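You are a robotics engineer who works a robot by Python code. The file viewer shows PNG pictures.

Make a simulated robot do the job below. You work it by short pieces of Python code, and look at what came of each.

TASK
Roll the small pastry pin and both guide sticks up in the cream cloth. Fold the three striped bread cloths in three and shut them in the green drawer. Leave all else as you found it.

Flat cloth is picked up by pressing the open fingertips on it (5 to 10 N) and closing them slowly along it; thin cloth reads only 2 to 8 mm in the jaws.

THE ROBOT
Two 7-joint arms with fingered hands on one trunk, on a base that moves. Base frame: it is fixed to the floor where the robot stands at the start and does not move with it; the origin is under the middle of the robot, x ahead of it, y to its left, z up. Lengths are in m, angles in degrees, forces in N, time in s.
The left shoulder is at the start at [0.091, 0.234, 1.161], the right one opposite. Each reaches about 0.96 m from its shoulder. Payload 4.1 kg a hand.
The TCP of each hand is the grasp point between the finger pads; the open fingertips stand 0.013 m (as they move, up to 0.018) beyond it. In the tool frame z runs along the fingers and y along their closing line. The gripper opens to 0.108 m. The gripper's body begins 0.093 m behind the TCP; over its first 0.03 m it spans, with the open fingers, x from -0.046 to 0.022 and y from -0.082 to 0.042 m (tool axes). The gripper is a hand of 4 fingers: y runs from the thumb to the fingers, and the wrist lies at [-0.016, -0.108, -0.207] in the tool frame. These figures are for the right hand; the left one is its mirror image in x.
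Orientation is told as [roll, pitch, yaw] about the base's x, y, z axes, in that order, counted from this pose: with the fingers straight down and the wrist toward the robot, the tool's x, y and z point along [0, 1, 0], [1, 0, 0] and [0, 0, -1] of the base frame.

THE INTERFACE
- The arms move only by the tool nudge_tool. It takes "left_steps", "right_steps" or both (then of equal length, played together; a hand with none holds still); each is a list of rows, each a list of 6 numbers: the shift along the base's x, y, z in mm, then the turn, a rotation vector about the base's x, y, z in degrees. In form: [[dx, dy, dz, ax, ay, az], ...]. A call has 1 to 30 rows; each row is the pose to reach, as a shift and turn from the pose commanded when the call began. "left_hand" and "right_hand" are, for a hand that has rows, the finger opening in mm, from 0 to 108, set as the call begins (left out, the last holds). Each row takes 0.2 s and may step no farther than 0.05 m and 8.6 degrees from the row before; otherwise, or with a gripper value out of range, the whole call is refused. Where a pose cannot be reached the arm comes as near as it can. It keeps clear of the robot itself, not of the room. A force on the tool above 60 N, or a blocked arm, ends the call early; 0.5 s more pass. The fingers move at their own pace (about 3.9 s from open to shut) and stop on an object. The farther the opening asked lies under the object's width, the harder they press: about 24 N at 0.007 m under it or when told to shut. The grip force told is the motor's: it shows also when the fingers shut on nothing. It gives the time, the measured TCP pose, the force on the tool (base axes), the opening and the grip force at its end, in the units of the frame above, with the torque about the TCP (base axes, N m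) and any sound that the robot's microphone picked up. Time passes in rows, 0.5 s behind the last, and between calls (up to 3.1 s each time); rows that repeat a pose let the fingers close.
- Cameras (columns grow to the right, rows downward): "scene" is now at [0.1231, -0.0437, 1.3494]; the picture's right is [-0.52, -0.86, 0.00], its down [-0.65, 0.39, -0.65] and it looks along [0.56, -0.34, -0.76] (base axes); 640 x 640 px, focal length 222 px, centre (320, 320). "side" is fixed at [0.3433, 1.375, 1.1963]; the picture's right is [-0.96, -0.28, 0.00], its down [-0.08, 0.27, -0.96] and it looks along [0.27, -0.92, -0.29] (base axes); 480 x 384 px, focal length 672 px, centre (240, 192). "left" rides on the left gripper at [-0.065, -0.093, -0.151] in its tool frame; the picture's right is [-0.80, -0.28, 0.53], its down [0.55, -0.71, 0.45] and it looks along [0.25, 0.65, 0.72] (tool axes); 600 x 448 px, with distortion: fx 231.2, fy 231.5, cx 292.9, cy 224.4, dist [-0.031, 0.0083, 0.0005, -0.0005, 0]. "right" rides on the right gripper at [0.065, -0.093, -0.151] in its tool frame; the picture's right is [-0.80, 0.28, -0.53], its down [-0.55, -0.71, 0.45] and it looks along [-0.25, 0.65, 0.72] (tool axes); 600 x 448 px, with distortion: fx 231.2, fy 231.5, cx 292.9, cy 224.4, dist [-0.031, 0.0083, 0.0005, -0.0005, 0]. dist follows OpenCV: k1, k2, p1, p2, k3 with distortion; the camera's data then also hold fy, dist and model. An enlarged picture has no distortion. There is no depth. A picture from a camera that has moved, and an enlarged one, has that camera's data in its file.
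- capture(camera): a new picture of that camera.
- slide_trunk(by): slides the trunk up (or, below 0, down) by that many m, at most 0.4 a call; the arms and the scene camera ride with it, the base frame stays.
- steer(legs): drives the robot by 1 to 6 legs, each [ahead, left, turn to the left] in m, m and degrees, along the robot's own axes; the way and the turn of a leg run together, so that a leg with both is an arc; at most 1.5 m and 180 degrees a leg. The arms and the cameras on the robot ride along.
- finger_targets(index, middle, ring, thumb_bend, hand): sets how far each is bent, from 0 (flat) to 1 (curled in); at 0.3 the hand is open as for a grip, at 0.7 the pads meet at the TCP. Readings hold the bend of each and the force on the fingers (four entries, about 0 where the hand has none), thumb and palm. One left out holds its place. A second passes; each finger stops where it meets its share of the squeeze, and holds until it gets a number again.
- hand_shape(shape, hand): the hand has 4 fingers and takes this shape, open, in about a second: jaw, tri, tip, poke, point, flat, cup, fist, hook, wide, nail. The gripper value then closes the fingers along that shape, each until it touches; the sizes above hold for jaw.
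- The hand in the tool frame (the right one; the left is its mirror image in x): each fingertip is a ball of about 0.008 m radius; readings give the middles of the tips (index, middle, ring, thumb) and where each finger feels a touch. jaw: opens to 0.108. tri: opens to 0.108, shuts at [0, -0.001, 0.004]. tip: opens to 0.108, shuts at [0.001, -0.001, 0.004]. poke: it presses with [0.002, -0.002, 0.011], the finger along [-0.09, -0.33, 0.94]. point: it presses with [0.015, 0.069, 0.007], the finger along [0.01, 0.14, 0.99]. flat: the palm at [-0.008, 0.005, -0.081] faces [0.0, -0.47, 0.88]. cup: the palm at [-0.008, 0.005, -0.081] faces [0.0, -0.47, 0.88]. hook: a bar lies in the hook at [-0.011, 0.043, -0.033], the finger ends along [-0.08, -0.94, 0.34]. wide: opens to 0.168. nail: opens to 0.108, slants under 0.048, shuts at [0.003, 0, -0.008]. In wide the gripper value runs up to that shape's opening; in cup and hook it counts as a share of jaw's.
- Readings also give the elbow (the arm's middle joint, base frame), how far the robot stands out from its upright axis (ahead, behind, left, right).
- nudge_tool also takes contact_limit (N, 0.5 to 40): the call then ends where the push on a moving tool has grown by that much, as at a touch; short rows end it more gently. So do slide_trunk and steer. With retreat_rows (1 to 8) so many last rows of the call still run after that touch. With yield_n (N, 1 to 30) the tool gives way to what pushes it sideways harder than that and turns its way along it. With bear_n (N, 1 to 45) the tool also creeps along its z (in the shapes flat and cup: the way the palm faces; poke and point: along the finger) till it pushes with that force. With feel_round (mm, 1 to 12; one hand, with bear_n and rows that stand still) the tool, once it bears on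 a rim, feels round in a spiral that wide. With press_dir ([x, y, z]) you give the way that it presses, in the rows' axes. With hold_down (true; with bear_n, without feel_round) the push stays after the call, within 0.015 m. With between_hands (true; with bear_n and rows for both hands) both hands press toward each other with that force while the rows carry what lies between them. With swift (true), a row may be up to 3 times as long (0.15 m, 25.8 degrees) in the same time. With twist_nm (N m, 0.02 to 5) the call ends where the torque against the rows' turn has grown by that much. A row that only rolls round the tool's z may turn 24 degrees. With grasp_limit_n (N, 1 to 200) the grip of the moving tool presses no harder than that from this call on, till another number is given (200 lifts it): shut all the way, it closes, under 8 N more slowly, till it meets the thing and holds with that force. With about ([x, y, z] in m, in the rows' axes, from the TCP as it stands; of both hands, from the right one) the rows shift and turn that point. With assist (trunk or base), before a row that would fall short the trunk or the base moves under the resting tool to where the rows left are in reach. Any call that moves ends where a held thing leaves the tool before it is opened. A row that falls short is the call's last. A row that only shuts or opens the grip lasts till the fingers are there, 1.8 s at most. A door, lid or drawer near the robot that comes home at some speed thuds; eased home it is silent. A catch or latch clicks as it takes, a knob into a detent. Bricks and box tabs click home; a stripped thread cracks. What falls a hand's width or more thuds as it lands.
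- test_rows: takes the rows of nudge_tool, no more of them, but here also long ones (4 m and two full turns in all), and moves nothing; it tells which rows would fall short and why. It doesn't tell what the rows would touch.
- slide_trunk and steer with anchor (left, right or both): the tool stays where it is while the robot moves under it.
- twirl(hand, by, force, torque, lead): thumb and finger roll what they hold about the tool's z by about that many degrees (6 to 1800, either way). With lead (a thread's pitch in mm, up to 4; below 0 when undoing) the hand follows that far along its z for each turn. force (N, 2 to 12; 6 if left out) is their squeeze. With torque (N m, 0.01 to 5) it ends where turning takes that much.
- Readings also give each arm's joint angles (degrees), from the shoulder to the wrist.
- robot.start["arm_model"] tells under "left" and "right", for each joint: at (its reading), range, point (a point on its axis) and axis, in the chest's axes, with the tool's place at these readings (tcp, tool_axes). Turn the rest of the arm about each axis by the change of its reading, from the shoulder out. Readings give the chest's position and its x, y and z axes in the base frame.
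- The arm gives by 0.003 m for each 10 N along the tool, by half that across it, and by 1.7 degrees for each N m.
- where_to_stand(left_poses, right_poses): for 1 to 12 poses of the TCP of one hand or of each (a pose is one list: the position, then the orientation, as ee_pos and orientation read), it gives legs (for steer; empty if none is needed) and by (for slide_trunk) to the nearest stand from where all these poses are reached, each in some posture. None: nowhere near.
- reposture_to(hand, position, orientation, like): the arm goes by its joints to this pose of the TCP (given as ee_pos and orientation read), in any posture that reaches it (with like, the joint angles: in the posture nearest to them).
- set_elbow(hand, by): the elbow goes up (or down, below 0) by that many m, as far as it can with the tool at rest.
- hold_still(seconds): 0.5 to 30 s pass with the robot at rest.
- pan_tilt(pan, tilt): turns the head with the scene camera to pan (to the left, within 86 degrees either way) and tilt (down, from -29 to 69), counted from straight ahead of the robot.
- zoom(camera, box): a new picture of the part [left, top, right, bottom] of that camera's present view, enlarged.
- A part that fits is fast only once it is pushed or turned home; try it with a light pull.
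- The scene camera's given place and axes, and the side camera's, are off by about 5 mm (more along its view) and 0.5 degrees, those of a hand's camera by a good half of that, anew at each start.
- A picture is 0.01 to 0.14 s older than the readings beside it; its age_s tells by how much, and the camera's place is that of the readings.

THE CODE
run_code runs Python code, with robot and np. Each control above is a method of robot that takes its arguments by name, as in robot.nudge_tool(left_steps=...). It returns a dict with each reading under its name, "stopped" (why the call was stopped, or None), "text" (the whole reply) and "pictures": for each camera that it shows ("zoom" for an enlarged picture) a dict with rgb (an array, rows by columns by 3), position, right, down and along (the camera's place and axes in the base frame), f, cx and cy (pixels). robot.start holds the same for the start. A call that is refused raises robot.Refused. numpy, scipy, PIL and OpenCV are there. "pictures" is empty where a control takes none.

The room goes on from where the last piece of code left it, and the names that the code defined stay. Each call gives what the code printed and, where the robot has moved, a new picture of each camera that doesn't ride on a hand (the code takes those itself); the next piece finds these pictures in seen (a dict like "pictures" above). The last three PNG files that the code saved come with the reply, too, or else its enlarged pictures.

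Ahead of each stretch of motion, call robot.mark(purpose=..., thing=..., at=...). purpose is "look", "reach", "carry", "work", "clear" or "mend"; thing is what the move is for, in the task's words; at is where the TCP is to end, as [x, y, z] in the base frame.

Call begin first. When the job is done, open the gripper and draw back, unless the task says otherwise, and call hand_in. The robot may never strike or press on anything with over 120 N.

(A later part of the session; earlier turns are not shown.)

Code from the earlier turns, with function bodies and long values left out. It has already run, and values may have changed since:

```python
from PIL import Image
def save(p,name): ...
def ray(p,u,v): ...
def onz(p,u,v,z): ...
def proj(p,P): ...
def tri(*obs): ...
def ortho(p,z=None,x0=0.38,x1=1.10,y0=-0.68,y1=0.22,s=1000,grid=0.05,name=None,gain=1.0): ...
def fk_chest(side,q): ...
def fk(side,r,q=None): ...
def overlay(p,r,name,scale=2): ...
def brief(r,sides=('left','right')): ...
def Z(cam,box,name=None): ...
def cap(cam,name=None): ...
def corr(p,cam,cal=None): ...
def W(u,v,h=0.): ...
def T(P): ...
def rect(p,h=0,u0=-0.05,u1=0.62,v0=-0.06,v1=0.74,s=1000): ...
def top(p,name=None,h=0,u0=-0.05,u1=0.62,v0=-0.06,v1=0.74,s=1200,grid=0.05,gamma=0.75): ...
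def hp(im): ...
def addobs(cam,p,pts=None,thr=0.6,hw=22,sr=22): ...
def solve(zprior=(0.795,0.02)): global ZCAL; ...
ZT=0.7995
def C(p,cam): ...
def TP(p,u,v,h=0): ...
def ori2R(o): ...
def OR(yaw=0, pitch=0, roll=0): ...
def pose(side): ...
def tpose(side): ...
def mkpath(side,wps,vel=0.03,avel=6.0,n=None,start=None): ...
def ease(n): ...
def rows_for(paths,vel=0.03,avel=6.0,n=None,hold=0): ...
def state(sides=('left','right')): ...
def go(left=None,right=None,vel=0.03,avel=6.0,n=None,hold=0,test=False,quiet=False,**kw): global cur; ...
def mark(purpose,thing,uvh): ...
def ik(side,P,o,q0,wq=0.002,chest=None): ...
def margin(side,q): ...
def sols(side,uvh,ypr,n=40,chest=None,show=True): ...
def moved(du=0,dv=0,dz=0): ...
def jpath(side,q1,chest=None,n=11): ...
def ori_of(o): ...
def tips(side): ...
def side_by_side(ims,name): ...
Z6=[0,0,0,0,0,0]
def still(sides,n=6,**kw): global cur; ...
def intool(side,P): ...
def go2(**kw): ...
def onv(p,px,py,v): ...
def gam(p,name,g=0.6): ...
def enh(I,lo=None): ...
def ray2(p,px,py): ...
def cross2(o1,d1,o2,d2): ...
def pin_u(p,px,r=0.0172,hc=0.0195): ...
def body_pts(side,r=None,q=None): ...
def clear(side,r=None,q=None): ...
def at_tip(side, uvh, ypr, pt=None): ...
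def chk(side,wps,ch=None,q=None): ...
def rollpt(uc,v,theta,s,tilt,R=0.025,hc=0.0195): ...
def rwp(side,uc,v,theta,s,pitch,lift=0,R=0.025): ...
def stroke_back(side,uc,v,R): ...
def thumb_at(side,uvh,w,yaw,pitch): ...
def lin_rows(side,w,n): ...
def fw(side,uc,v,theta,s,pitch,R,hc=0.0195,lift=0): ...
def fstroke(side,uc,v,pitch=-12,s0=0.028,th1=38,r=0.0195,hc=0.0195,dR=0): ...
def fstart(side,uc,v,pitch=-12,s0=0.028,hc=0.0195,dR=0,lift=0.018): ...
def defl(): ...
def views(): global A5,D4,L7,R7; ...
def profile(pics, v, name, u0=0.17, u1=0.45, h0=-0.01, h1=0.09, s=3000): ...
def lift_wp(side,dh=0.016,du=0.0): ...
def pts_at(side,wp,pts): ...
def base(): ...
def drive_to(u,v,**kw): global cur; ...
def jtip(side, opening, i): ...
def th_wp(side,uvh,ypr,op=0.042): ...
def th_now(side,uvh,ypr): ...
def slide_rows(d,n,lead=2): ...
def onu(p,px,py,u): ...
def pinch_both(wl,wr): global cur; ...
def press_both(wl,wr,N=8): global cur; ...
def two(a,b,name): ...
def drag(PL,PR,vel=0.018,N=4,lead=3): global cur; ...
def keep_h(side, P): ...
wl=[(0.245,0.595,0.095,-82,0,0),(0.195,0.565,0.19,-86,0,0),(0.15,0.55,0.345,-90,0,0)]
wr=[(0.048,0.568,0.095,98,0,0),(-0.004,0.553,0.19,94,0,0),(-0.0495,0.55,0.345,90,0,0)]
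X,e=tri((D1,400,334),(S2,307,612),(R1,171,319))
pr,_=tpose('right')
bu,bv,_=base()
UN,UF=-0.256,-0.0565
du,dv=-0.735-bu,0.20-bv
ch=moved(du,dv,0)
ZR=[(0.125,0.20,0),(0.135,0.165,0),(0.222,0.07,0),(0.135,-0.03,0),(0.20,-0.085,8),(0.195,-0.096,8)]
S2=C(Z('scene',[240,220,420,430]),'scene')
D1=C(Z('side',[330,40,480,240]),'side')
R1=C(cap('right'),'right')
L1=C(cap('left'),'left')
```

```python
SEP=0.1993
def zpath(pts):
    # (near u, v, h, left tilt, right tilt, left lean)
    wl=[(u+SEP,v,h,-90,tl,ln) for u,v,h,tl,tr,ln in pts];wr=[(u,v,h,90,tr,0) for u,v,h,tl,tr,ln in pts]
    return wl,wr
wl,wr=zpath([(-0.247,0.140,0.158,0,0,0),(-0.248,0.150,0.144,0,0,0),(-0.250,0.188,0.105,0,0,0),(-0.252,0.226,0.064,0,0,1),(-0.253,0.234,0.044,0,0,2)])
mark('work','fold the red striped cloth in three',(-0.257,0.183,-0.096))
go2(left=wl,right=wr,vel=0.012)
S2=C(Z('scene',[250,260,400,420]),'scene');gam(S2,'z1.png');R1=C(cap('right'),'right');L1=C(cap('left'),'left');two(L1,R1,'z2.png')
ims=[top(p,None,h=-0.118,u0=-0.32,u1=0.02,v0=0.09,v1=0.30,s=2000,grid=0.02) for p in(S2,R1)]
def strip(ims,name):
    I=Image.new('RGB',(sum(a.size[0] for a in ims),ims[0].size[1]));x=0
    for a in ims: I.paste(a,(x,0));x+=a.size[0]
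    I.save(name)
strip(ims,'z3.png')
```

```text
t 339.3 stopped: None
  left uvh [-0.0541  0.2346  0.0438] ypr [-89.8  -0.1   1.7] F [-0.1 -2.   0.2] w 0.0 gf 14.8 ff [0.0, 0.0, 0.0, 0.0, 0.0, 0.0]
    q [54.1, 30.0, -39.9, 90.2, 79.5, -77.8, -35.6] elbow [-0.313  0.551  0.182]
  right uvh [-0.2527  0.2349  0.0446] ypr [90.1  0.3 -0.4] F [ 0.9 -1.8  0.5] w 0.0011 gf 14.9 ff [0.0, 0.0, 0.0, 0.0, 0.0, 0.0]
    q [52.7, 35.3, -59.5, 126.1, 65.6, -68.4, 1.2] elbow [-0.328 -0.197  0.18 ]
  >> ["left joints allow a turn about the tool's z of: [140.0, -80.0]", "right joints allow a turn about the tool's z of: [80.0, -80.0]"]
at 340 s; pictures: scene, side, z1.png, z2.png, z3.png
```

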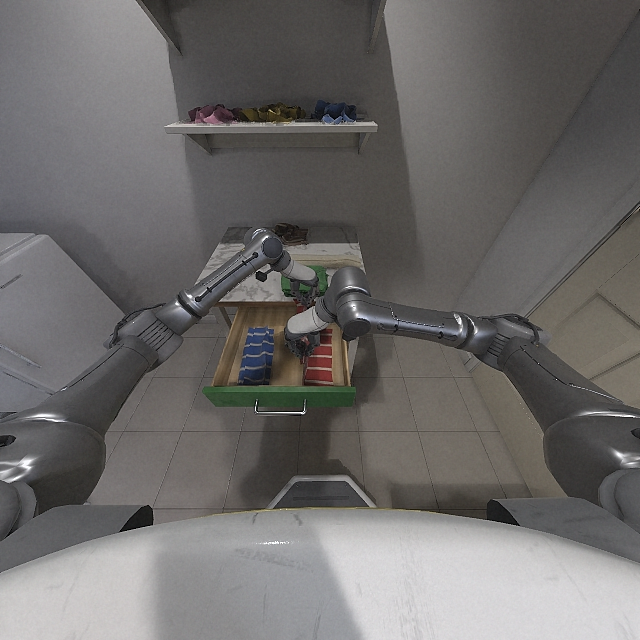

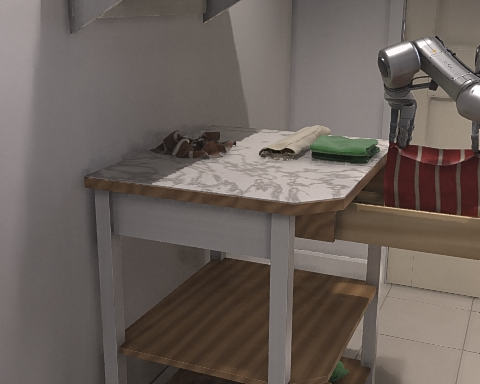

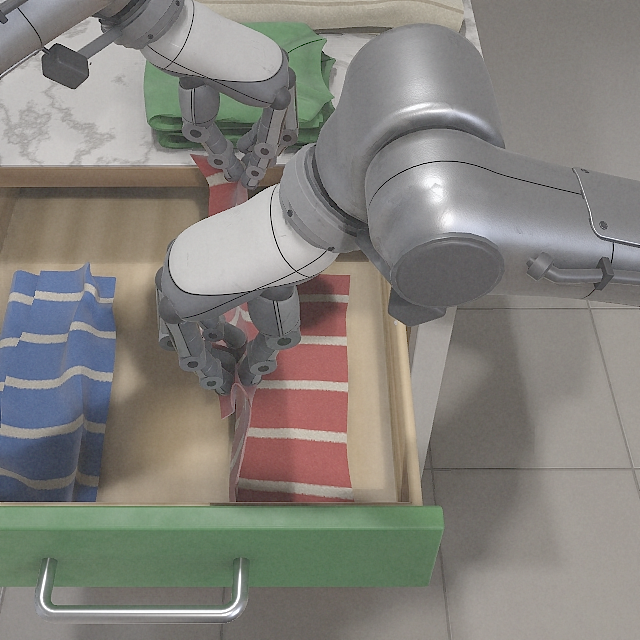

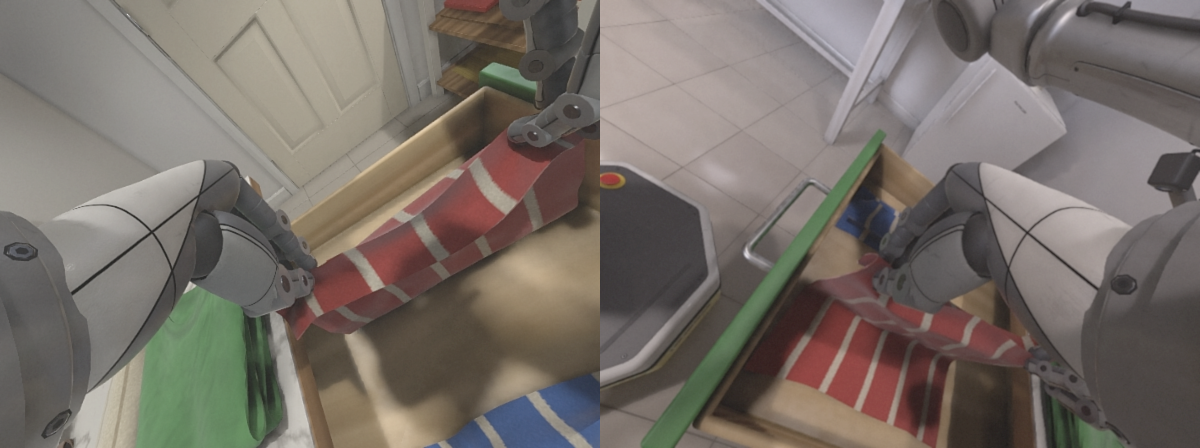

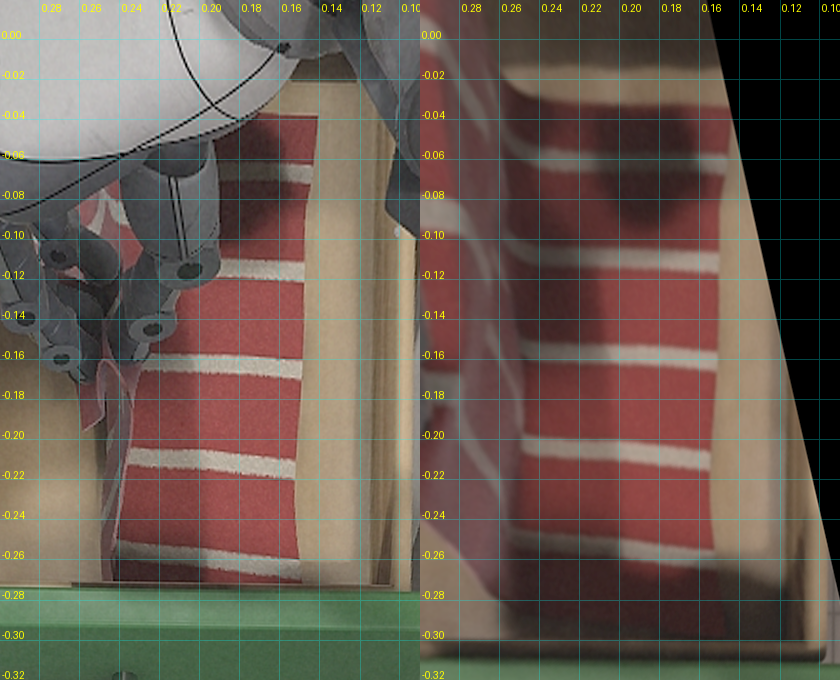

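```python
wl,wr=zpath([(-0.254,0.225,0.020,0,0,3),(-0.256,0.19,-0.014,0,2,6),(-0.257,0.162,-0.038,0,4,8)])
chk('left',wl[-1:]);chk('right',wr[-1:])
go2(left=wl,right=wr,vel=0.012)
S2=C(Z('scene',[250,260,400,420]),'scene');gam(S2,'z1.png');R1=C(cap('right'),'right');L1=C(cap('left'),'left');two(L1,R1,'z2.png')
strip([top(p,None,h=-0.11,u0=-0.32,u1=0.02,v0=0.09,v1=0.30,s=2000,grid=0.02) for p in(S2,L1,R1)],'z3.png')
```

```text
[-5.80e-02  1.62e-01 -3.80e-02 -9.00e+01  0.00e+00  8.00e+00] err 0.00 [ 51.  21. -47.  85.  66. -67. -37.] m 44.0 elb [-0.32  0.5   0.14] left | wrist low [-0.01  0.26  0.13]
[-2.57e-01  1.62e-01 -3.80e-02  9.00e+01  4.00e+00  0.00e+00] err 0.00 [ 44.  42. -63. 125.  63. -64.  -8.] m 19.0 elb [-0.37 -0.25  0.16] right
t 342.8 stopped: None
  left uvh [-0.0579  0.1613 -0.0377] ypr [-89.9   0.2   8.2] F [-1.8 -1.6 -0.9] w 0.0 gf 15.1 ff [0.0, 0.0, 0.1, 0.0, 0.0, 0.0]
    q [50.2, 21.4, -47.3, 86.6, 65.7, -67.1, -36.3] elbow [-0.326  0.502  0.137]
  right uvh [-0.2573  0.1608 -0.0386] ypr [89.7  3.8  0.4] F [ 3.4  0.5 -0.3] w 0.0011 gf 15.3 ff [0.0, 0.1, 0.0, 0.1, 0.1, 0.0]
    q [44.3, 42.4, -63.0, 125.1, 62.8, -64.2, -7.3] elbow [-0.376 -0.25   0.157]
  >> ["left joints allow a turn about the tool's z of: [90.0, -70.0]", "right joints allow a turn about the tool's z of: [100.0, -70.0]"]
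at 343 s; pictures: scene, side, z1.png, z2.png, z3.png
```

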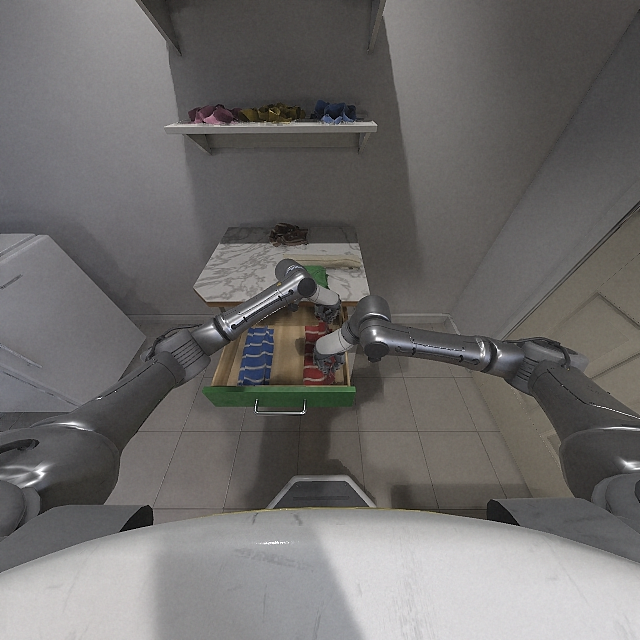

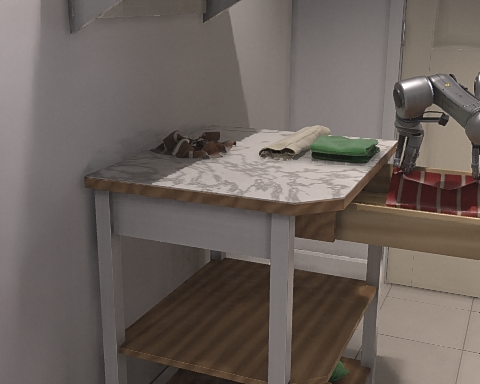

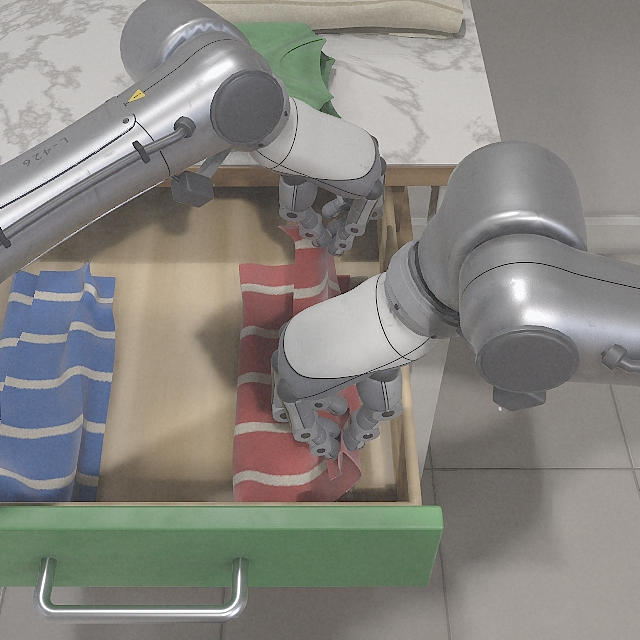

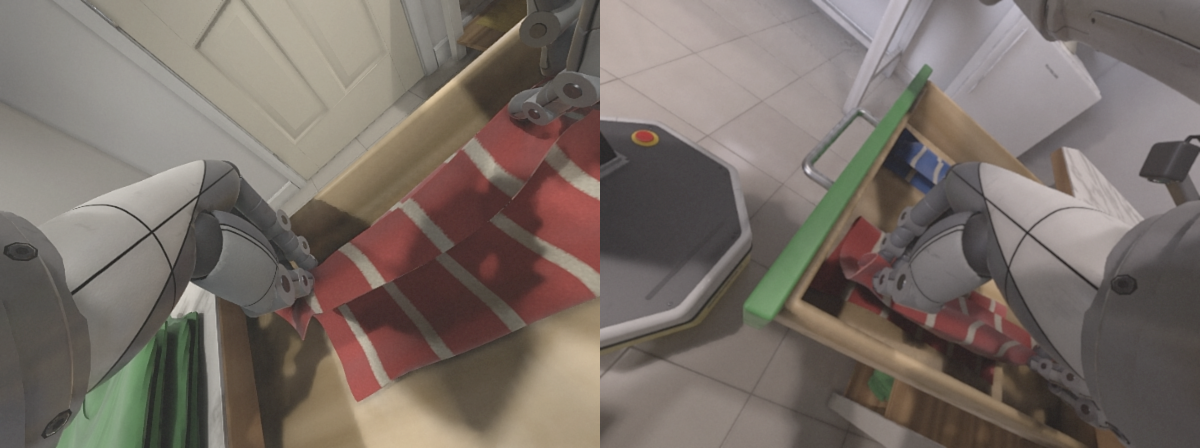

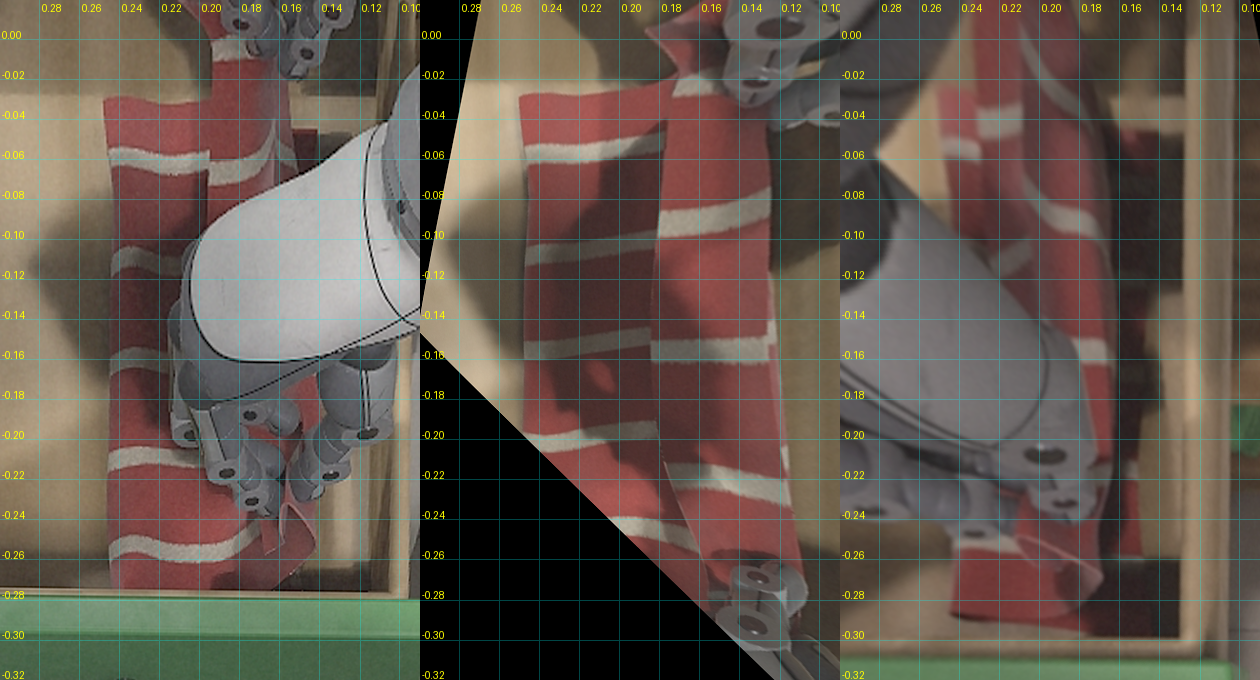

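```python
wl,wr=zpath([(-0.258,0.163,-0.055,3,4,8),(-0.258,0.178,-0.070,8,3,8),(-0.258,0.197,-0.077,13,2,8),(-0.258,0.192,-0.093,13,2,8)])
chk('left',wl[-1:]);chk('right',wr[-1:])
go2(left=wl,right=wr,vel=0.008)
clear('left')
S2=C(Z('scene',[270,280,390,410]),'scene');gam(S2,'z1.png');R1=C(cap('right'),'right');L1=C(cap('left'),'left');two(L1,R1,'z2.png')
strip([top(p,None,h=-0.105,u0=-0.32,u1=0.02,v0=0.09,v1=0.30,s=2000,grid=0.02) for p in(S2,L1,R1)],'z3.png')
```

```text
[-5.90e-02  1.92e-01 -9.30e-02 -9.00e+01  1.30e+01  8.00e+00] err 0.00 [ 52.  19. -54.  80.  60. -70. -36.] m 42.0 elb [-0.32  0.49  0.14] left | wrist low [-0.02  0.26  0.08]
[-0.258  0.192 -0.093 90.     2.     0.   ] err 0.00 [ 41.  37. -66. 118.  58. -59. -11.] m 26.0 elb [-0.38 -0.22  0.12] right
t 345.7 stopped: None
  left uvh [-0.0589  0.1928 -0.0932] ypr [-89.8  13.    8. ] F [-1.2 -0.3 -0.8] w 0.0 gf 15.2 ff [0.1, 0.1, 0.1, 0.0, 0.1, 0.0]
    q [51.2, 20.0, -54.2, 81.0, 59.5, -70.3, -35.3] elbow [-0.323  0.489  0.137]
  right uvh [-0.2578  0.1923 -0.0929] ypr [90.2  2.3  0. ] F [0.5 0.6 2. ] w 0.0011 gf 14.7 ff [0.0, 0.0, 0.0, 0.0, 0.0, 0.0]
    q [41.1, 36.7, -66.7, 118.0, 57.3, -59.8, -10.3] elbow [-0.384 -0.221  0.123]
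  >> ["left joints allow a turn about the tool's z of: [60.0, -50.0]", "right joints allow a turn about the tool's z of: [130.0, -50.0]"]
left | wrist low [-0.01  0.25  0.1 ]
at 346 s; pictures: scene, side, z1.png, z2.png, z3.png
```

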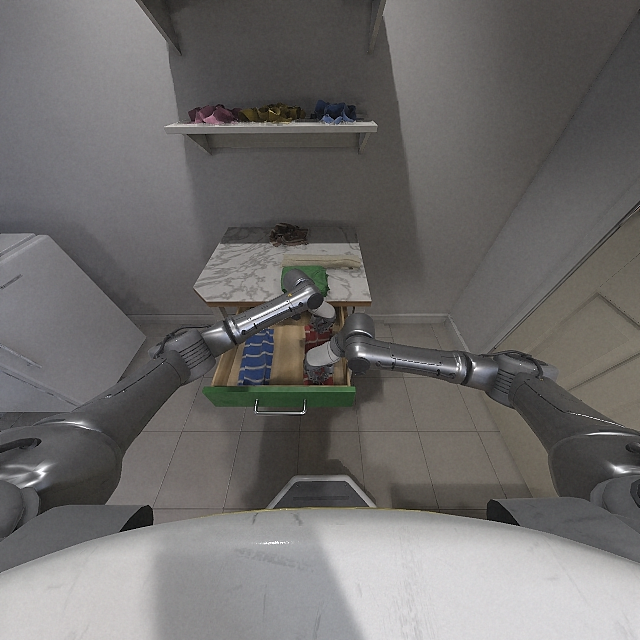

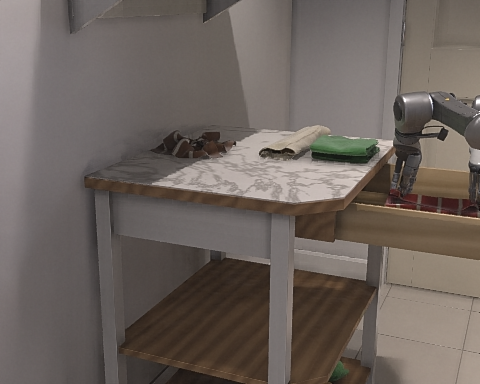

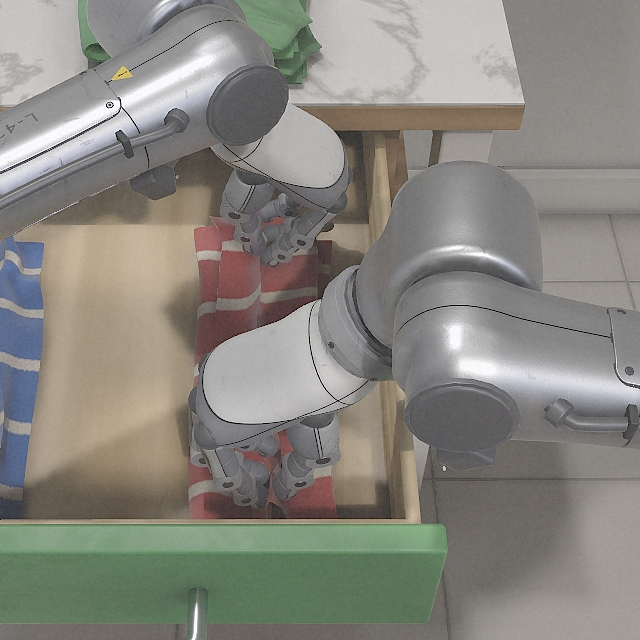

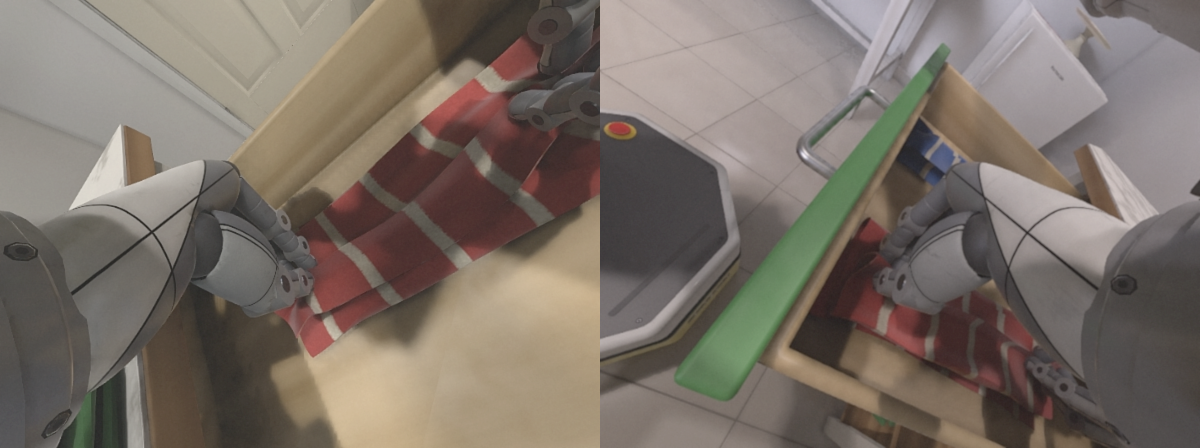

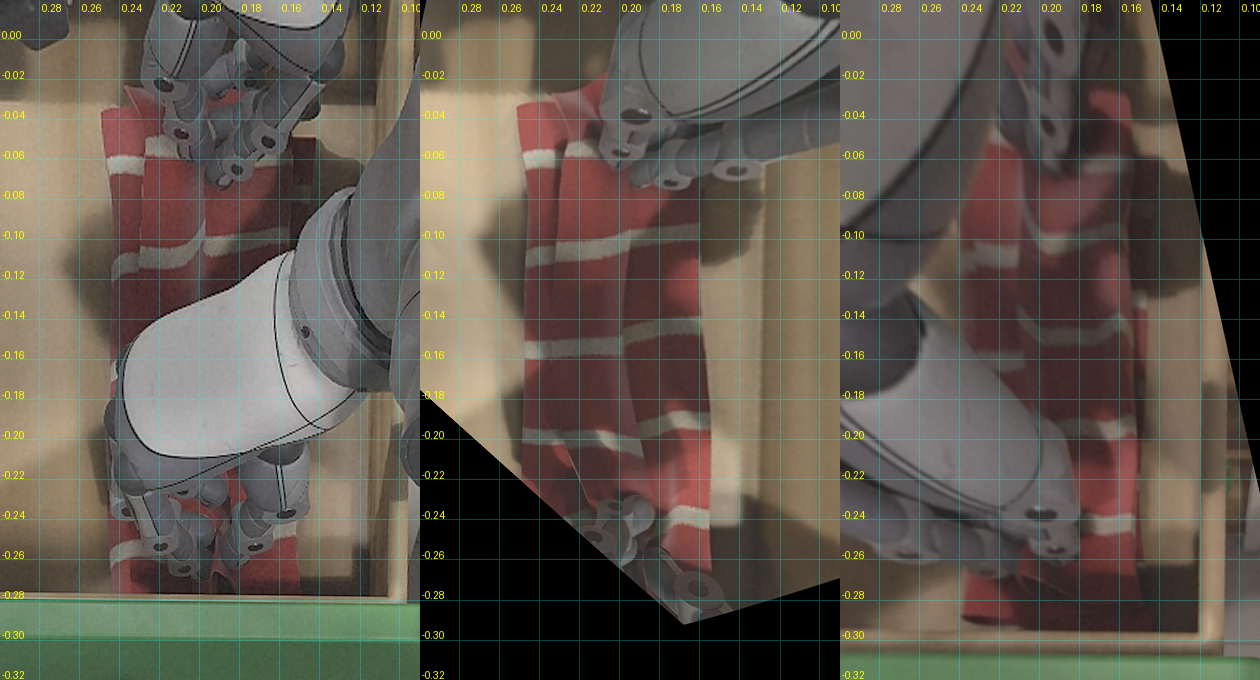

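```python
mark('clear','the folded red striped cloth',(-0.24,0.19,0.02))
cur=robot.nudge_tool(left_steps=[Z6],right_steps=[Z6],left_hand=42,right_hand=42);state()
go2(left=[(-0.062,0.195,-0.06,-90,10,6),(-0.068,0.235,0.02,-78,0,0)],right=[(-0.257,0.192,-0.06,90,2,0),(-0.24,0.15,0.02,82,-3,0)],vel=0.02)
Sa=C(Z('scene',[285,310,365,395]),'scene');gam(Sa,'z1.png');La=C(Z('left',[290,150,600,381]),'left');Ra=C(Z('right',[170,180,390,344]),'right');two(La,Ra,'z2.png')
strip([top(p,None,h=-0.108,u0=-0.32,u1=0.02,v0=0.09,v1=0.30,s=2000,grid=0.02) for p in(Sa,La,Ra)],'z3.png')
```

```text
t 346.9 stopped: None
  left uvh [-0.0588  0.1928 -0.0931] ypr [-89.9  13.    8.1] F [-0.5 -0.4 -0.9] w 0.0412 gf 0.1 ff [0.0, 0.0, 0.1, 0.0, 0.0, 0.0]
    q [51.2, 20.0, -54.2, 81.1, 59.5, -70.2, -35.3] elbow [-0.323  0.49   0.137]
  right uvh [-0.2578  0.1923 -0.0927] ypr [90.2  2.3  0. ] F [-0.3  0.5  2.1] w 0.0399 gf 0.0 ff [0.0, 0.0, 0.0, 0.1, 0.0, 0.0]
    q [41.2, 36.7, -66.7, 118.0, 57.3, -59.8, -10.3] elbow [-0.384 -0.221  0.123]
t 348.9 stopped: None
  left uvh [-0.0677  0.2352  0.0201] ypr [-78.   -0.2  -0.2] F [-0.4 -2.6 -0.7] w 0.0412 gf 0.1 ff [0.0, 0.0, 0.1, 0.1, 0.0, 0.1]
    q [48.6, 29.9, -39.8, 95.7, 70.5, -74.8, -22.2] elbow [-0.335  0.559  0.151]
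  right uvh [-0.2407  0.1509  0.0199] ypr [81.8 -3.  -0.1] F [-1.  -1.1 -0.6] w 0.0399 gf 0.1 ff [0.1, 0.1, 0.1, 0.1, 0.0, 0.0]
    q [43.0, 47.2, -55.6, 130.2, 63.9, -61.2, -0.8] elbow [-0.388 -0.277  0.174]
  >> ["left joints allow a turn about the tool's z of: [150.0, -110.0]", "right joints allow a turn about the tool's z of: [90.0, -200.0]"]
at 349 s; pictures: scene, side, z1.png, z2.png, z3.png
```

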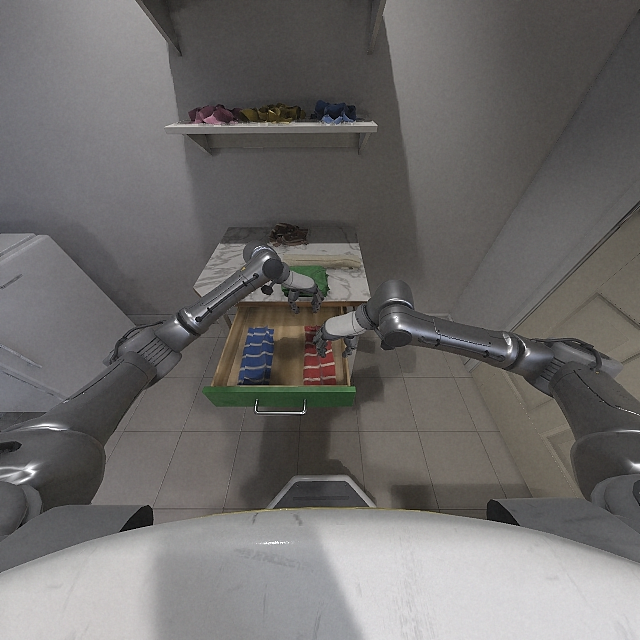

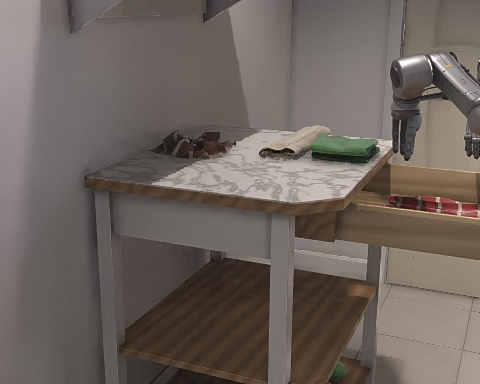

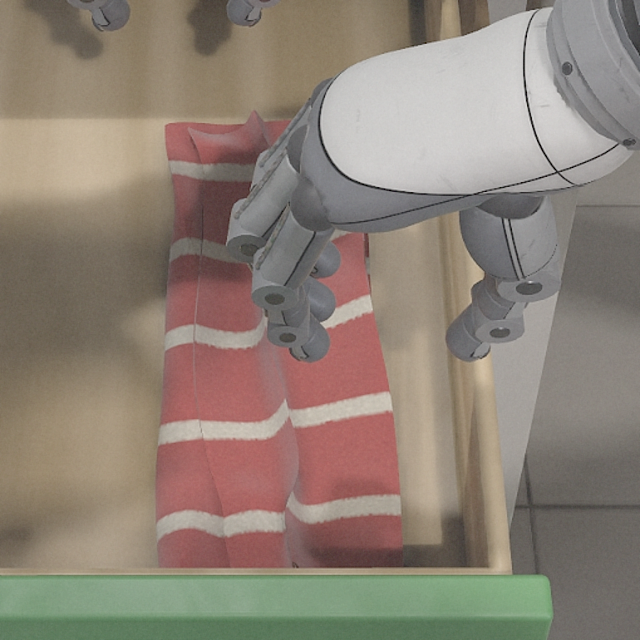

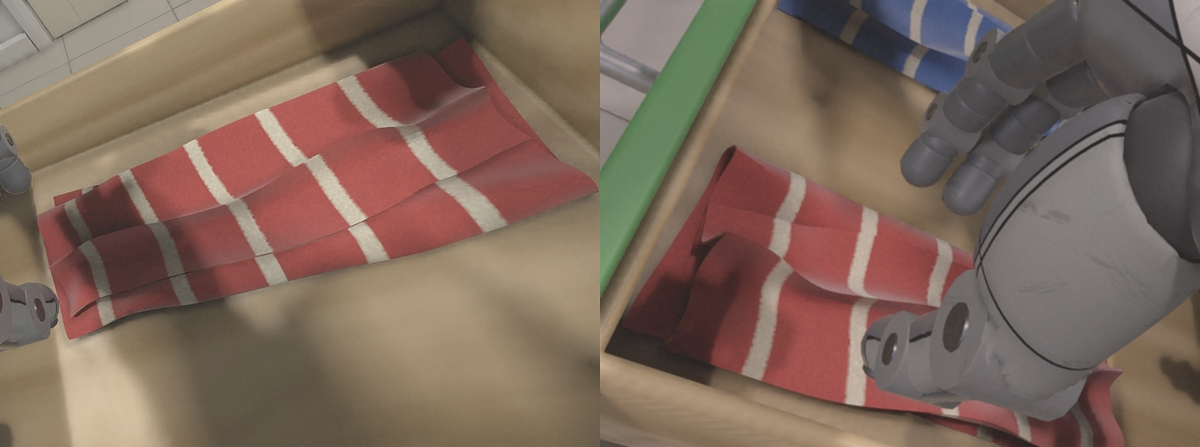

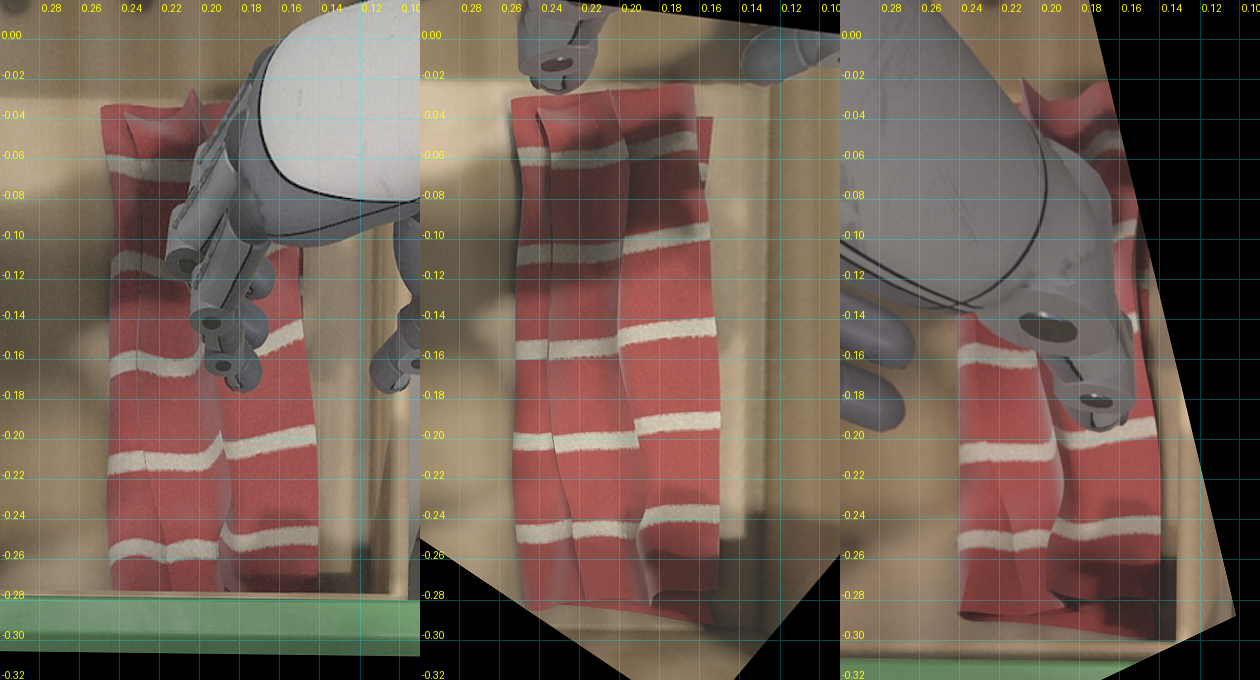

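```python
Sb=C(Z('scene',[260,212,320,257]),'scene');gam(Sb,'z1.png');Db=C(Z('side',[150,120,250,170]),'side');gam(Db,'z2.png')
bu,bv,_=base()
for (BU,BV,dz) in[(-0.547,0.44,0),(-0.547,0.42,-0.04)]:
    ch=moved(BU-bu,BV-bv,dz);print('--',BU,BV,dz)
    chk('left',[(0.33,0.40,0.12,-15,-28,0)]+[th_now('left',(u,v,0.011),(-15,p,0)) for u,v,p in[(0.385,0.395,-28),(0.36,0.64,-26),(0.04,0.605,-13)]],ch,q=np.array([52,25,-45,83,14,-48,44.]))
    chk('right',[(0.33,0.26,0.12,20,-28,0)]+[th_now('right',(u,v,0.011),(20,p,0)) for u,v,p in[(0.385,0.265,-28),(0.36,0.44,-26),(0.04,0.385,-13)]],ch,q=np.array([50,32,-45,86,20,-45,42.]))
```

```text
-- -0.547 0.44 0
[  0.33   0.4    0.12 -15.   -28.     0.  ] err 0.00 [ 61.  12. -47.  63.   6. -47.  51.] m 35.0 elb [-0.11  0.67  0.18] left | wrist low [0.13 0.43 0.14] | fore low [-0.    0.61  0.13] | cam low [0.15 0.36 0.18]
[  0.408   0.387   0.028 -15.    -28.      0.   ] err 1.98 [  78.   -1. -141.   12.   47.   -5.  108.] m 6.0 elb [-0.11  0.57  0.23] left | wrist low [0.19 0.46 0.05] | fore low [0.16 0.48 0.06] | cam low [0.21 0.35 0.1 ]
[  0.384   0.632   0.027 -15.    -26.      0.   ] err 0.01 [ 70.  34. -93.  44.   4.  -6.  98.] m 42.0 elb [-0.1   0.8   0.26] left | wrist low [0.19 0.69 0.05] | fore low [0.15 0.69 0.07] | cam low [0.21 0.59 0.1 ]
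[  0.067   0.596   0.021 -15.    -13.      0.   ] err 0.01 [  71.   62. -103.  122.    5.  -54.  103.] m 22.0 elb [-0.18  0.94  0.33] left | wrist low [-0.01  0.62  0.21]
[  0.33   0.26   0.12  20.   -28.     0.  ] err 0.00 [ 53.  38. -45.  78.  32. -37.  34.] m 61.0 elb [-0.15  0.04  0.2 ] right | wrist low [0.14 0.2  0.18] | fore low [0.03 0.09 0.17] | cam low [0.15 0.28 0.18]
[  0.407   0.276   0.028  20.    -28.      0.   ] err 0.02 [ 64.  23. -55.  39.  52. -15.  14.] m 37.0 elb [-0.1   0.15  0.22] right | wrist low [0.21 0.24 0.1 ] | fore low [0.26 0.13 0.13] | elbow low [-0.02  0.13  0.26] | cam low [0.23 0.3  0.09]
[  0.383   0.451   0.027  20.    -26.      0.   ] err 0.01 [ 66.   6. -49.  31.  22. -21.  36.] m 29.0 elb [-0.11  0.26  0.2 ] right | wrist low [0.2  0.39 0.1 ] | fore low [-0.    0.29  0.12] | elbow low [-0.02  0.24  0.24] | cam low [0.22 0.44 0.1 ]
[  0.066   0.397   0.021  20.    -13.      0.   ] err 0.01 [ 33.  28. -50. 118.   9. -76.  50.] m 26.0 elb [-0.24  0.06  0.07] right | wrist low [-0.02  0.34  0.19] | fore low [0.   0.32 0.2 ]
-- -0.547 0.42 -0.04
[  0.33   0.4    0.12 -15.   -28.     0.  ] err 0.00 [ 63.  15. -46.  68.  11. -51.  49.] m 38.0 elb [-0.11  0.67  0.16] left | wrist low [0.12 0.43 0.14] | fore low [-0.01  0.59  0.11] | cam low [0.15 0.36 0.18]
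[  0.408   0.387   0.028 -15.    -28.      0.   ] err 0.31 [  79.    2. -106.   15.   46.  -10.   74.] m 13.0 elb [-0.1   0.55  0.21] left | wrist low [0.21 0.45 0.04] | fore low [0.17 0.44 0.05] | cam low [0.24 0.39 0.09]
[  0.384   0.632   0.027 -15.    -26.      0.   ] err 3.14 [  82.   16. -110.    2.  164.  -27.  -41.] m 0.0 elb [-0.08  0.64  0.25] left | wrist low [0.26 0.7  0.12] | fore low [0.24 0.65 0.16] | elbow low [-0.02  0.65  0.2 ] | cam low [0.25 0.64 0.1 ]
[  0.067   0.596   0.021 -15.    -13.      0.   ] err 22.34 [  84.   14. -123.    2.  164.  -82.  -26.] m 0.0 elb [-0.08  0.63  0.26] left | wrist low [0.27 0.69 0.16] | fore low [0.25 0.63 0.19] | elbow low [-0.02  0.68  0.19] | cam low [0.21 0.62 0.15]
[  0.33   0.26   0.12  20.   -28.     0.  ] err 0.00 [ 56.  38. -44.  80.  32. -41.  35.] m 61.0 elb [-0.14  0.02  0.17] right | wrist low [0.14 0.2  0.18] | fore low [-0.02  0.07  0.13] | cam low [0.15 0.28 0.18]
[  0.407   0.276   0.028  20.    -28.      0.   ] err 0.01 [ 64.  24. -51.  45.  44. -22.  21.] m 43.0 elb [-0.1   0.12  0.18] right | wrist low [0.21 0.23 0.1 ] | fore low [0.01 0.14 0.11] | elbow low [-0.02  0.09  0.23] | cam low [0.23 0.3  0.09]
[  0.383   0.451   0.027  20.    -26.      0.   ] err 0.01 [ 68.   7. -50.  36.  22. -27.  38.] m 30.0 elb [-0.1   0.24  0.18] right | wrist low [0.2  0.39 0.09] | fore low [0.01 0.28 0.1 ] | elbow low [-0.01  0.22  0.22] | cam low [0.22 0.44 0.1 ]
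[  0.066   0.397   0.021  20.    -13.      0.   ] err 0.00 [ 39.  28. -51. 120.  12. -82.  53.] m 24.0 elb [-0.21  0.05  0.05] right | wrist low [-0.01  0.28  0.2 ] | fore low [-0.02  0.27  0.17]
at 349 s; pictures: z1.png, z2.png
```

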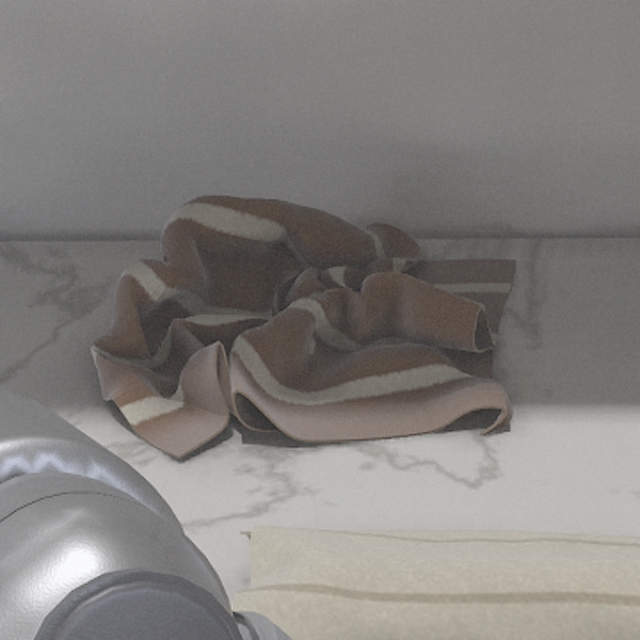

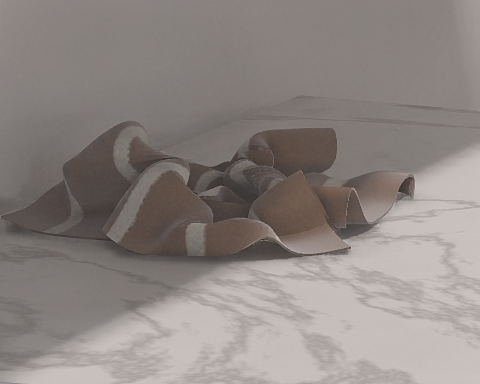

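```python
Rn=C(cap('right'),'right');two(R1,Rn,'z1.png')
print(T(np.array(R1['position'])),T(np.array(Rn['position'])),base())
```

```text
[-0.3216613   0.10762281  0.06246844] [-0.31850974  0.06272728  0.16687047] (np.float64(-0.7224), np.float64(0.1927), 0.0)
at 349 s; pictures: z1.png
```

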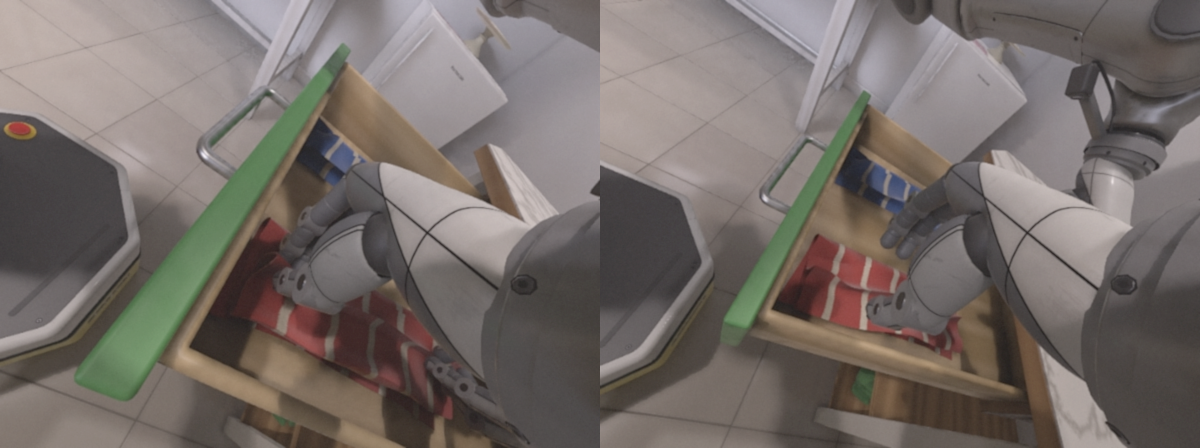

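```python
p1,o1=pose('right');p0=W(-0.2464,0.1337,0.1717);o0=OR(90.1,-0.2,0.1);dR=(o0*o1.inv())
Q=dict(Rn);Q['position']=p0+dR.apply(np.array(Rn['position'])-p1)
for k in('right','down','along'): Q[k]=dR.apply(np.array(Rn[k]))
for zt in(0.15,0.2,0.25,0.3):
    print(zt,[ (TP(Q,*px,zt-ZT)[:2]-np.array([-0.7224,0.1927])).round(3).tolist() for px in[(42,207),(5,235),(128,210),(140,262),(57,186)]])
```

```text
0.15 [[-0.108, 0.154], [-0.1, 0.031], [0.084, 0.3], [0.247, 0.147], [-0.14, 0.242]]
0.2 [[-0.082, 0.138], [-0.074, 0.021], [0.1, 0.277], [0.255, 0.132], [-0.111, 0.222]]
0.25 [[-0.055, 0.122], [-0.048, 0.012], [0.117, 0.254], [0.264, 0.117], [-0.083, 0.202]]
0.3 [[-0.028, 0.107], [-0.021, 0.003], [0.134, 0.23], [0.272, 0.101], [-0.054, 0.182]]
at 349 s; pictures: none, as the robot has not moved
```

```python
p0=W(-0.0496,0.5492,0.3453);o0=OR(90.4,-0.1,0);dR=(o0*o1.inv())
Q=dict(Rn);Q['position']=p0+dR.apply(np.array(Rn['position'])-p1)
for k in('right','down','along'): Q[k]=dR.apply(np.array(Rn[k]))
for uu in(0.08,0.11,0.14): print(uu,[onu(Q,*px,-0.516+uu).round(3).tolist() for px in[(57,100),(30,125),(2,138)]])
for (BU,BV,dz) in[(-0.50,0.46,0)]:
    ch=moved(BU-bu,BV-bv,dz);print('--',BU,BV,dz)
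    chk('left',[(0.33,0.40,0.12,-15,-28,0)]+[th_now('left',(u,v,0.011),(-15,p,0)) for u,v,p in[(0.385,0.395,-28),(0.36,0.64,-26),(0.04,0.605,-13)]],ch,q=np.array([52,25,-45,83,14,-48,44.]))
    chk('right',[(0.33,0.26,0.12,20,-28,0)]+[th_now('right',(u,v,0.011),(20,p,0)) for u,v,p in[(0.385,0.265,-28),(0.36,0.44,-26),(0.04,0.385,-13)]],ch,q=np.array([50,32,-45,86,20,-45,42.]))
```

```text
0.08 [[-0.436, 0.727, 0.125], [-0.436, 0.678, 0.1], [-0.436, 0.638, 0.097]]
0.11 [[-0.406, 0.702, 0.16], [-0.406, 0.658, 0.137], [-0.406, 0.622, 0.134]]
0.14 [[-0.376, 0.677, 0.194], [-0.376, 0.637, 0.174], [-0.376, 0.605, 0.171]]
-- -0.5 0.46 0
[  0.33   0.4    0.12 -15.   -28.     0.  ] err 0.00 [ 57.  12. -47.  74.   2. -55.  54.] m 35.0 elb [-0.08  0.7   0.16] left | wrist low [0.12 0.44 0.14] | fore low [0.   0.61 0.11] | elbow low [-0.01  0.7   0.16] | cam low [0.15 0.36 0.18]
[  0.408   0.387   0.028 -15.    -28.      0.   ] err 0.01 [ 65.  -0. -51.  29.  -2. -25.  62.] m 23.0 elb [-0.07  0.6   0.19] left | wrist low [0.21 0.43 0.05] | fore low [0.18 0.43 0.06] | elbow low [-0.02  0.6   0.16] | cam low [0.23 0.35 0.09]
[  0.384   0.632   0.027 -15.    -26.      0.   ] err 0.00 [ 54.  35. -59.  67.  17. -28.  55.] m 58.0 elb [-0.1   0.84  0.18] left | wrist low [0.17 0.67 0.05] | fore low [0.16 0.67 0.07] | cam low [0.21 0.59 0.09]
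[  0.067   0.596   0.021 -15.    -13.      0.   ] err 0.00 [ 35.  51. -62. 130.   7. -72.  69.] m 14.0 elb [-0.21  0.96  0.15] left | wrist low [-0.01  0.67  0.21]
[  0.33   0.26   0.12  20.   -28.     0.  ] err 0.00 [ 47.  43. -43.  90.  29. -40.  38.] m 54.0 elb [-0.14  0.02  0.18] right | wrist low [0.14 0.19 0.18] | fore low [-0.02  0.07  0.14] | cam low [0.15 0.28 0.18]
[  0.407   0.276   0.028  20.    -28.      0.   ] err 0.00 [ 53.  31. -49.  60.  33. -23.  29.] m 54.0 elb [-0.1   0.1   0.17] right | wrist low [0.21 0.22 0.09] | fore low [0.02 0.13 0.1 ] | elbow low [-0.01  0.07  0.22] | cam low [0.23 0.3  0.09]
[  0.383   0.451   0.027  20.    -26.      0.   ] err 0.00 [ 55.  14. -46.  57.  12. -34.  42.] m 37.0 elb [-0.09  0.21  0.15] right | wrist low [0.2  0.38 0.09] | fore low [0.02 0.26 0.08] | elbow low [-0.02  0.17  0.14] | cam low [0.22 0.44 0.1 ]
[  0.066   0.397   0.021  20.    -13.      0.   ] err 0.00 [ 28.  31. -50. 126.   6. -80.  50.] m 18.0 elb [-0.22  0.06  0.06] right | wrist low [-0.02  0.34  0.19] | fore low [0.   0.32 0.2 ]
at 349 s; pictures: none, as the robot has not moved
```

```python
bu,bv,_=base();du,dv=-0.485-bu,0.45-bv
wl=[(-0.06,0.225,0.08,-62,-5,0),(0.02,0.18,0.125,-36,-18,0),(0.33-du,0.40-dv,0.12,-15,-28,0)]
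wr=[(-0.20,0.12,0.075,68,-8,0),(-0.06,0.05,0.125,40,-20,0),(0.33-du,0.255-dv,0.12,20,-28,0)]
chk('left',wl);chk('right',wr)
mark('reach','the brown striped cloth',(0.33,0.255,0.12))
go2(left=wl,right=wr,vel=0.035,avel=7)
clear('left');clear('right')
drive_to(-0.485,0.45)
clear('left');clear('right')
L1=C(Z('left',[230,150,480,337]),'left');R1=C(Z('right',[120,150,370,337]),'right');two(L1,R1,'z2.png');S1=C(Z('scene',[305,225,395,295]),'scene');gam(S1,'z1.png');D1=C(Z('side',[140,110,290,185]),'side');gam(D1,'z3.png')
```

```text
[-6.00e-02  2.25e-01  8.00e-02 -6.20e+01 -5.00e+00  0.00e+00] err 0.00 [ 48.  29. -36. 103.  59. -75.  -2.] m 40.0 elb [-0.34  0.56  0.14] left
[ 2.00e-02  1.80e-01  1.25e-01 -3.60e+01 -1.80e+01  0.00e+00] err 0.00 [ 48.  17. -33.  97.  29. -68.  20.] m 40.0 elb [-0.33  0.48  0.12] left
[  0.093   0.143   0.12  -15.    -28.      0.   ] err 0.00 [ 50.   5. -35.  78.  -3. -58.  41.] m 28.0 elb [-0.33  0.4   0.12] left
[-0.2    0.12   0.075 68.    -8.     0.   ] err 0.00 [ 41.  52. -47. 131.  62. -59.   9.] m 13.0 elb [-0.4  -0.3   0.19] right
[ -0.06    0.05    0.125  40.    -20.      0.   ] err 0.00 [ 37.  49. -35. 120.  46. -55.  23.] m 24.0 elb [-0.41 -0.3   0.17] right
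[ 9.3e-02 -2.0e-03  1.2e-01  2.0e+01 -2.8e+01  0.0e+00] err 0.00 [ 42.  37. -32.  93.  28. -47.  29.] m 51.0 elb [-0.37 -0.23  0.14] right
t 352.0 stopped: None
  left uvh [0.0926 0.1414 0.1202] ypr [-15.2 -27.9   0.4] F [-1.5 -0.8  0.1] w 0.0412 gf 0.0 ff [0.0, 0.0, 0.0, 0.1, 0.1, 0.1]
    q [53.1, 11.3, -43.4, 79.9, 0.3, -58.7, 49.3] elbow [-0.318  0.433  0.138]
  right uvh [ 0.0936 -0.0037  0.1198] ypr [ 20.  -28.   -0.2] F [-0.8 -0.6 -1.2] w 0.0399 gf 0.1 ff [0.0, 0.1, 0.1, 0.0, 0.0, 0.1]
    q [41.9, 37.6, -32.6, 94.2, 26.9, -47.4, 29.7] elbow [-0.374 -0.232  0.145]
  >> ["left joints allow a turn about the tool's z of: [110.0, -70.0]", "right joints allow a turn about the tool's z of: [50.0, -190.0]"]
left
right
leg [np.float64(0.2374), np.float64(0.2573), 0] base (np.float64(-0.4768), np.float64(0.451), -0.4) stopped None
t 354.9 stopped: None
  left uvh [0.3375 0.3942 0.1202] ypr [-15.6 -27.9   0.4] F [-1.6 -0.9 -0.2] w 0.0412 gf 0.0 ff [0.1, 0.0, 0.0, 0.0, 0.0, 0.0]
    q [53.2, 11.2, -43.4, 79.9, 0.3, -58.7, 49.2] elbow [-0.071  0.687  0.138]
  right uvh [0.3375 0.2497 0.1198] ypr [ 19.8 -28.1  -0.3] F [ 1.3 -1.   0.3] w 0.0399 gf 0.1 ff [0.1, 0.0, 0.0, 0.1, 0.0, 0.0]
    q [41.9, 37.5, -32.6, 94.3, 26.7, -47.5, 29.8] elbow [-0.13   0.023  0.144]
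left | wrist low [0.13 0.42 0.15] | fore low [0.01 0.6  0.1 ] | elbow low [-0.01  0.69  0.1 ] | cam low [0.16 0.36 0.19]
right | wrist low [0.14 0.2  0.19] | fore low [-0.01  0.07  0.12] | cam low [0.15 0.28 0.18]
at 355 s; pictures: scene, side, z2.png, z1.png, z3.png
```

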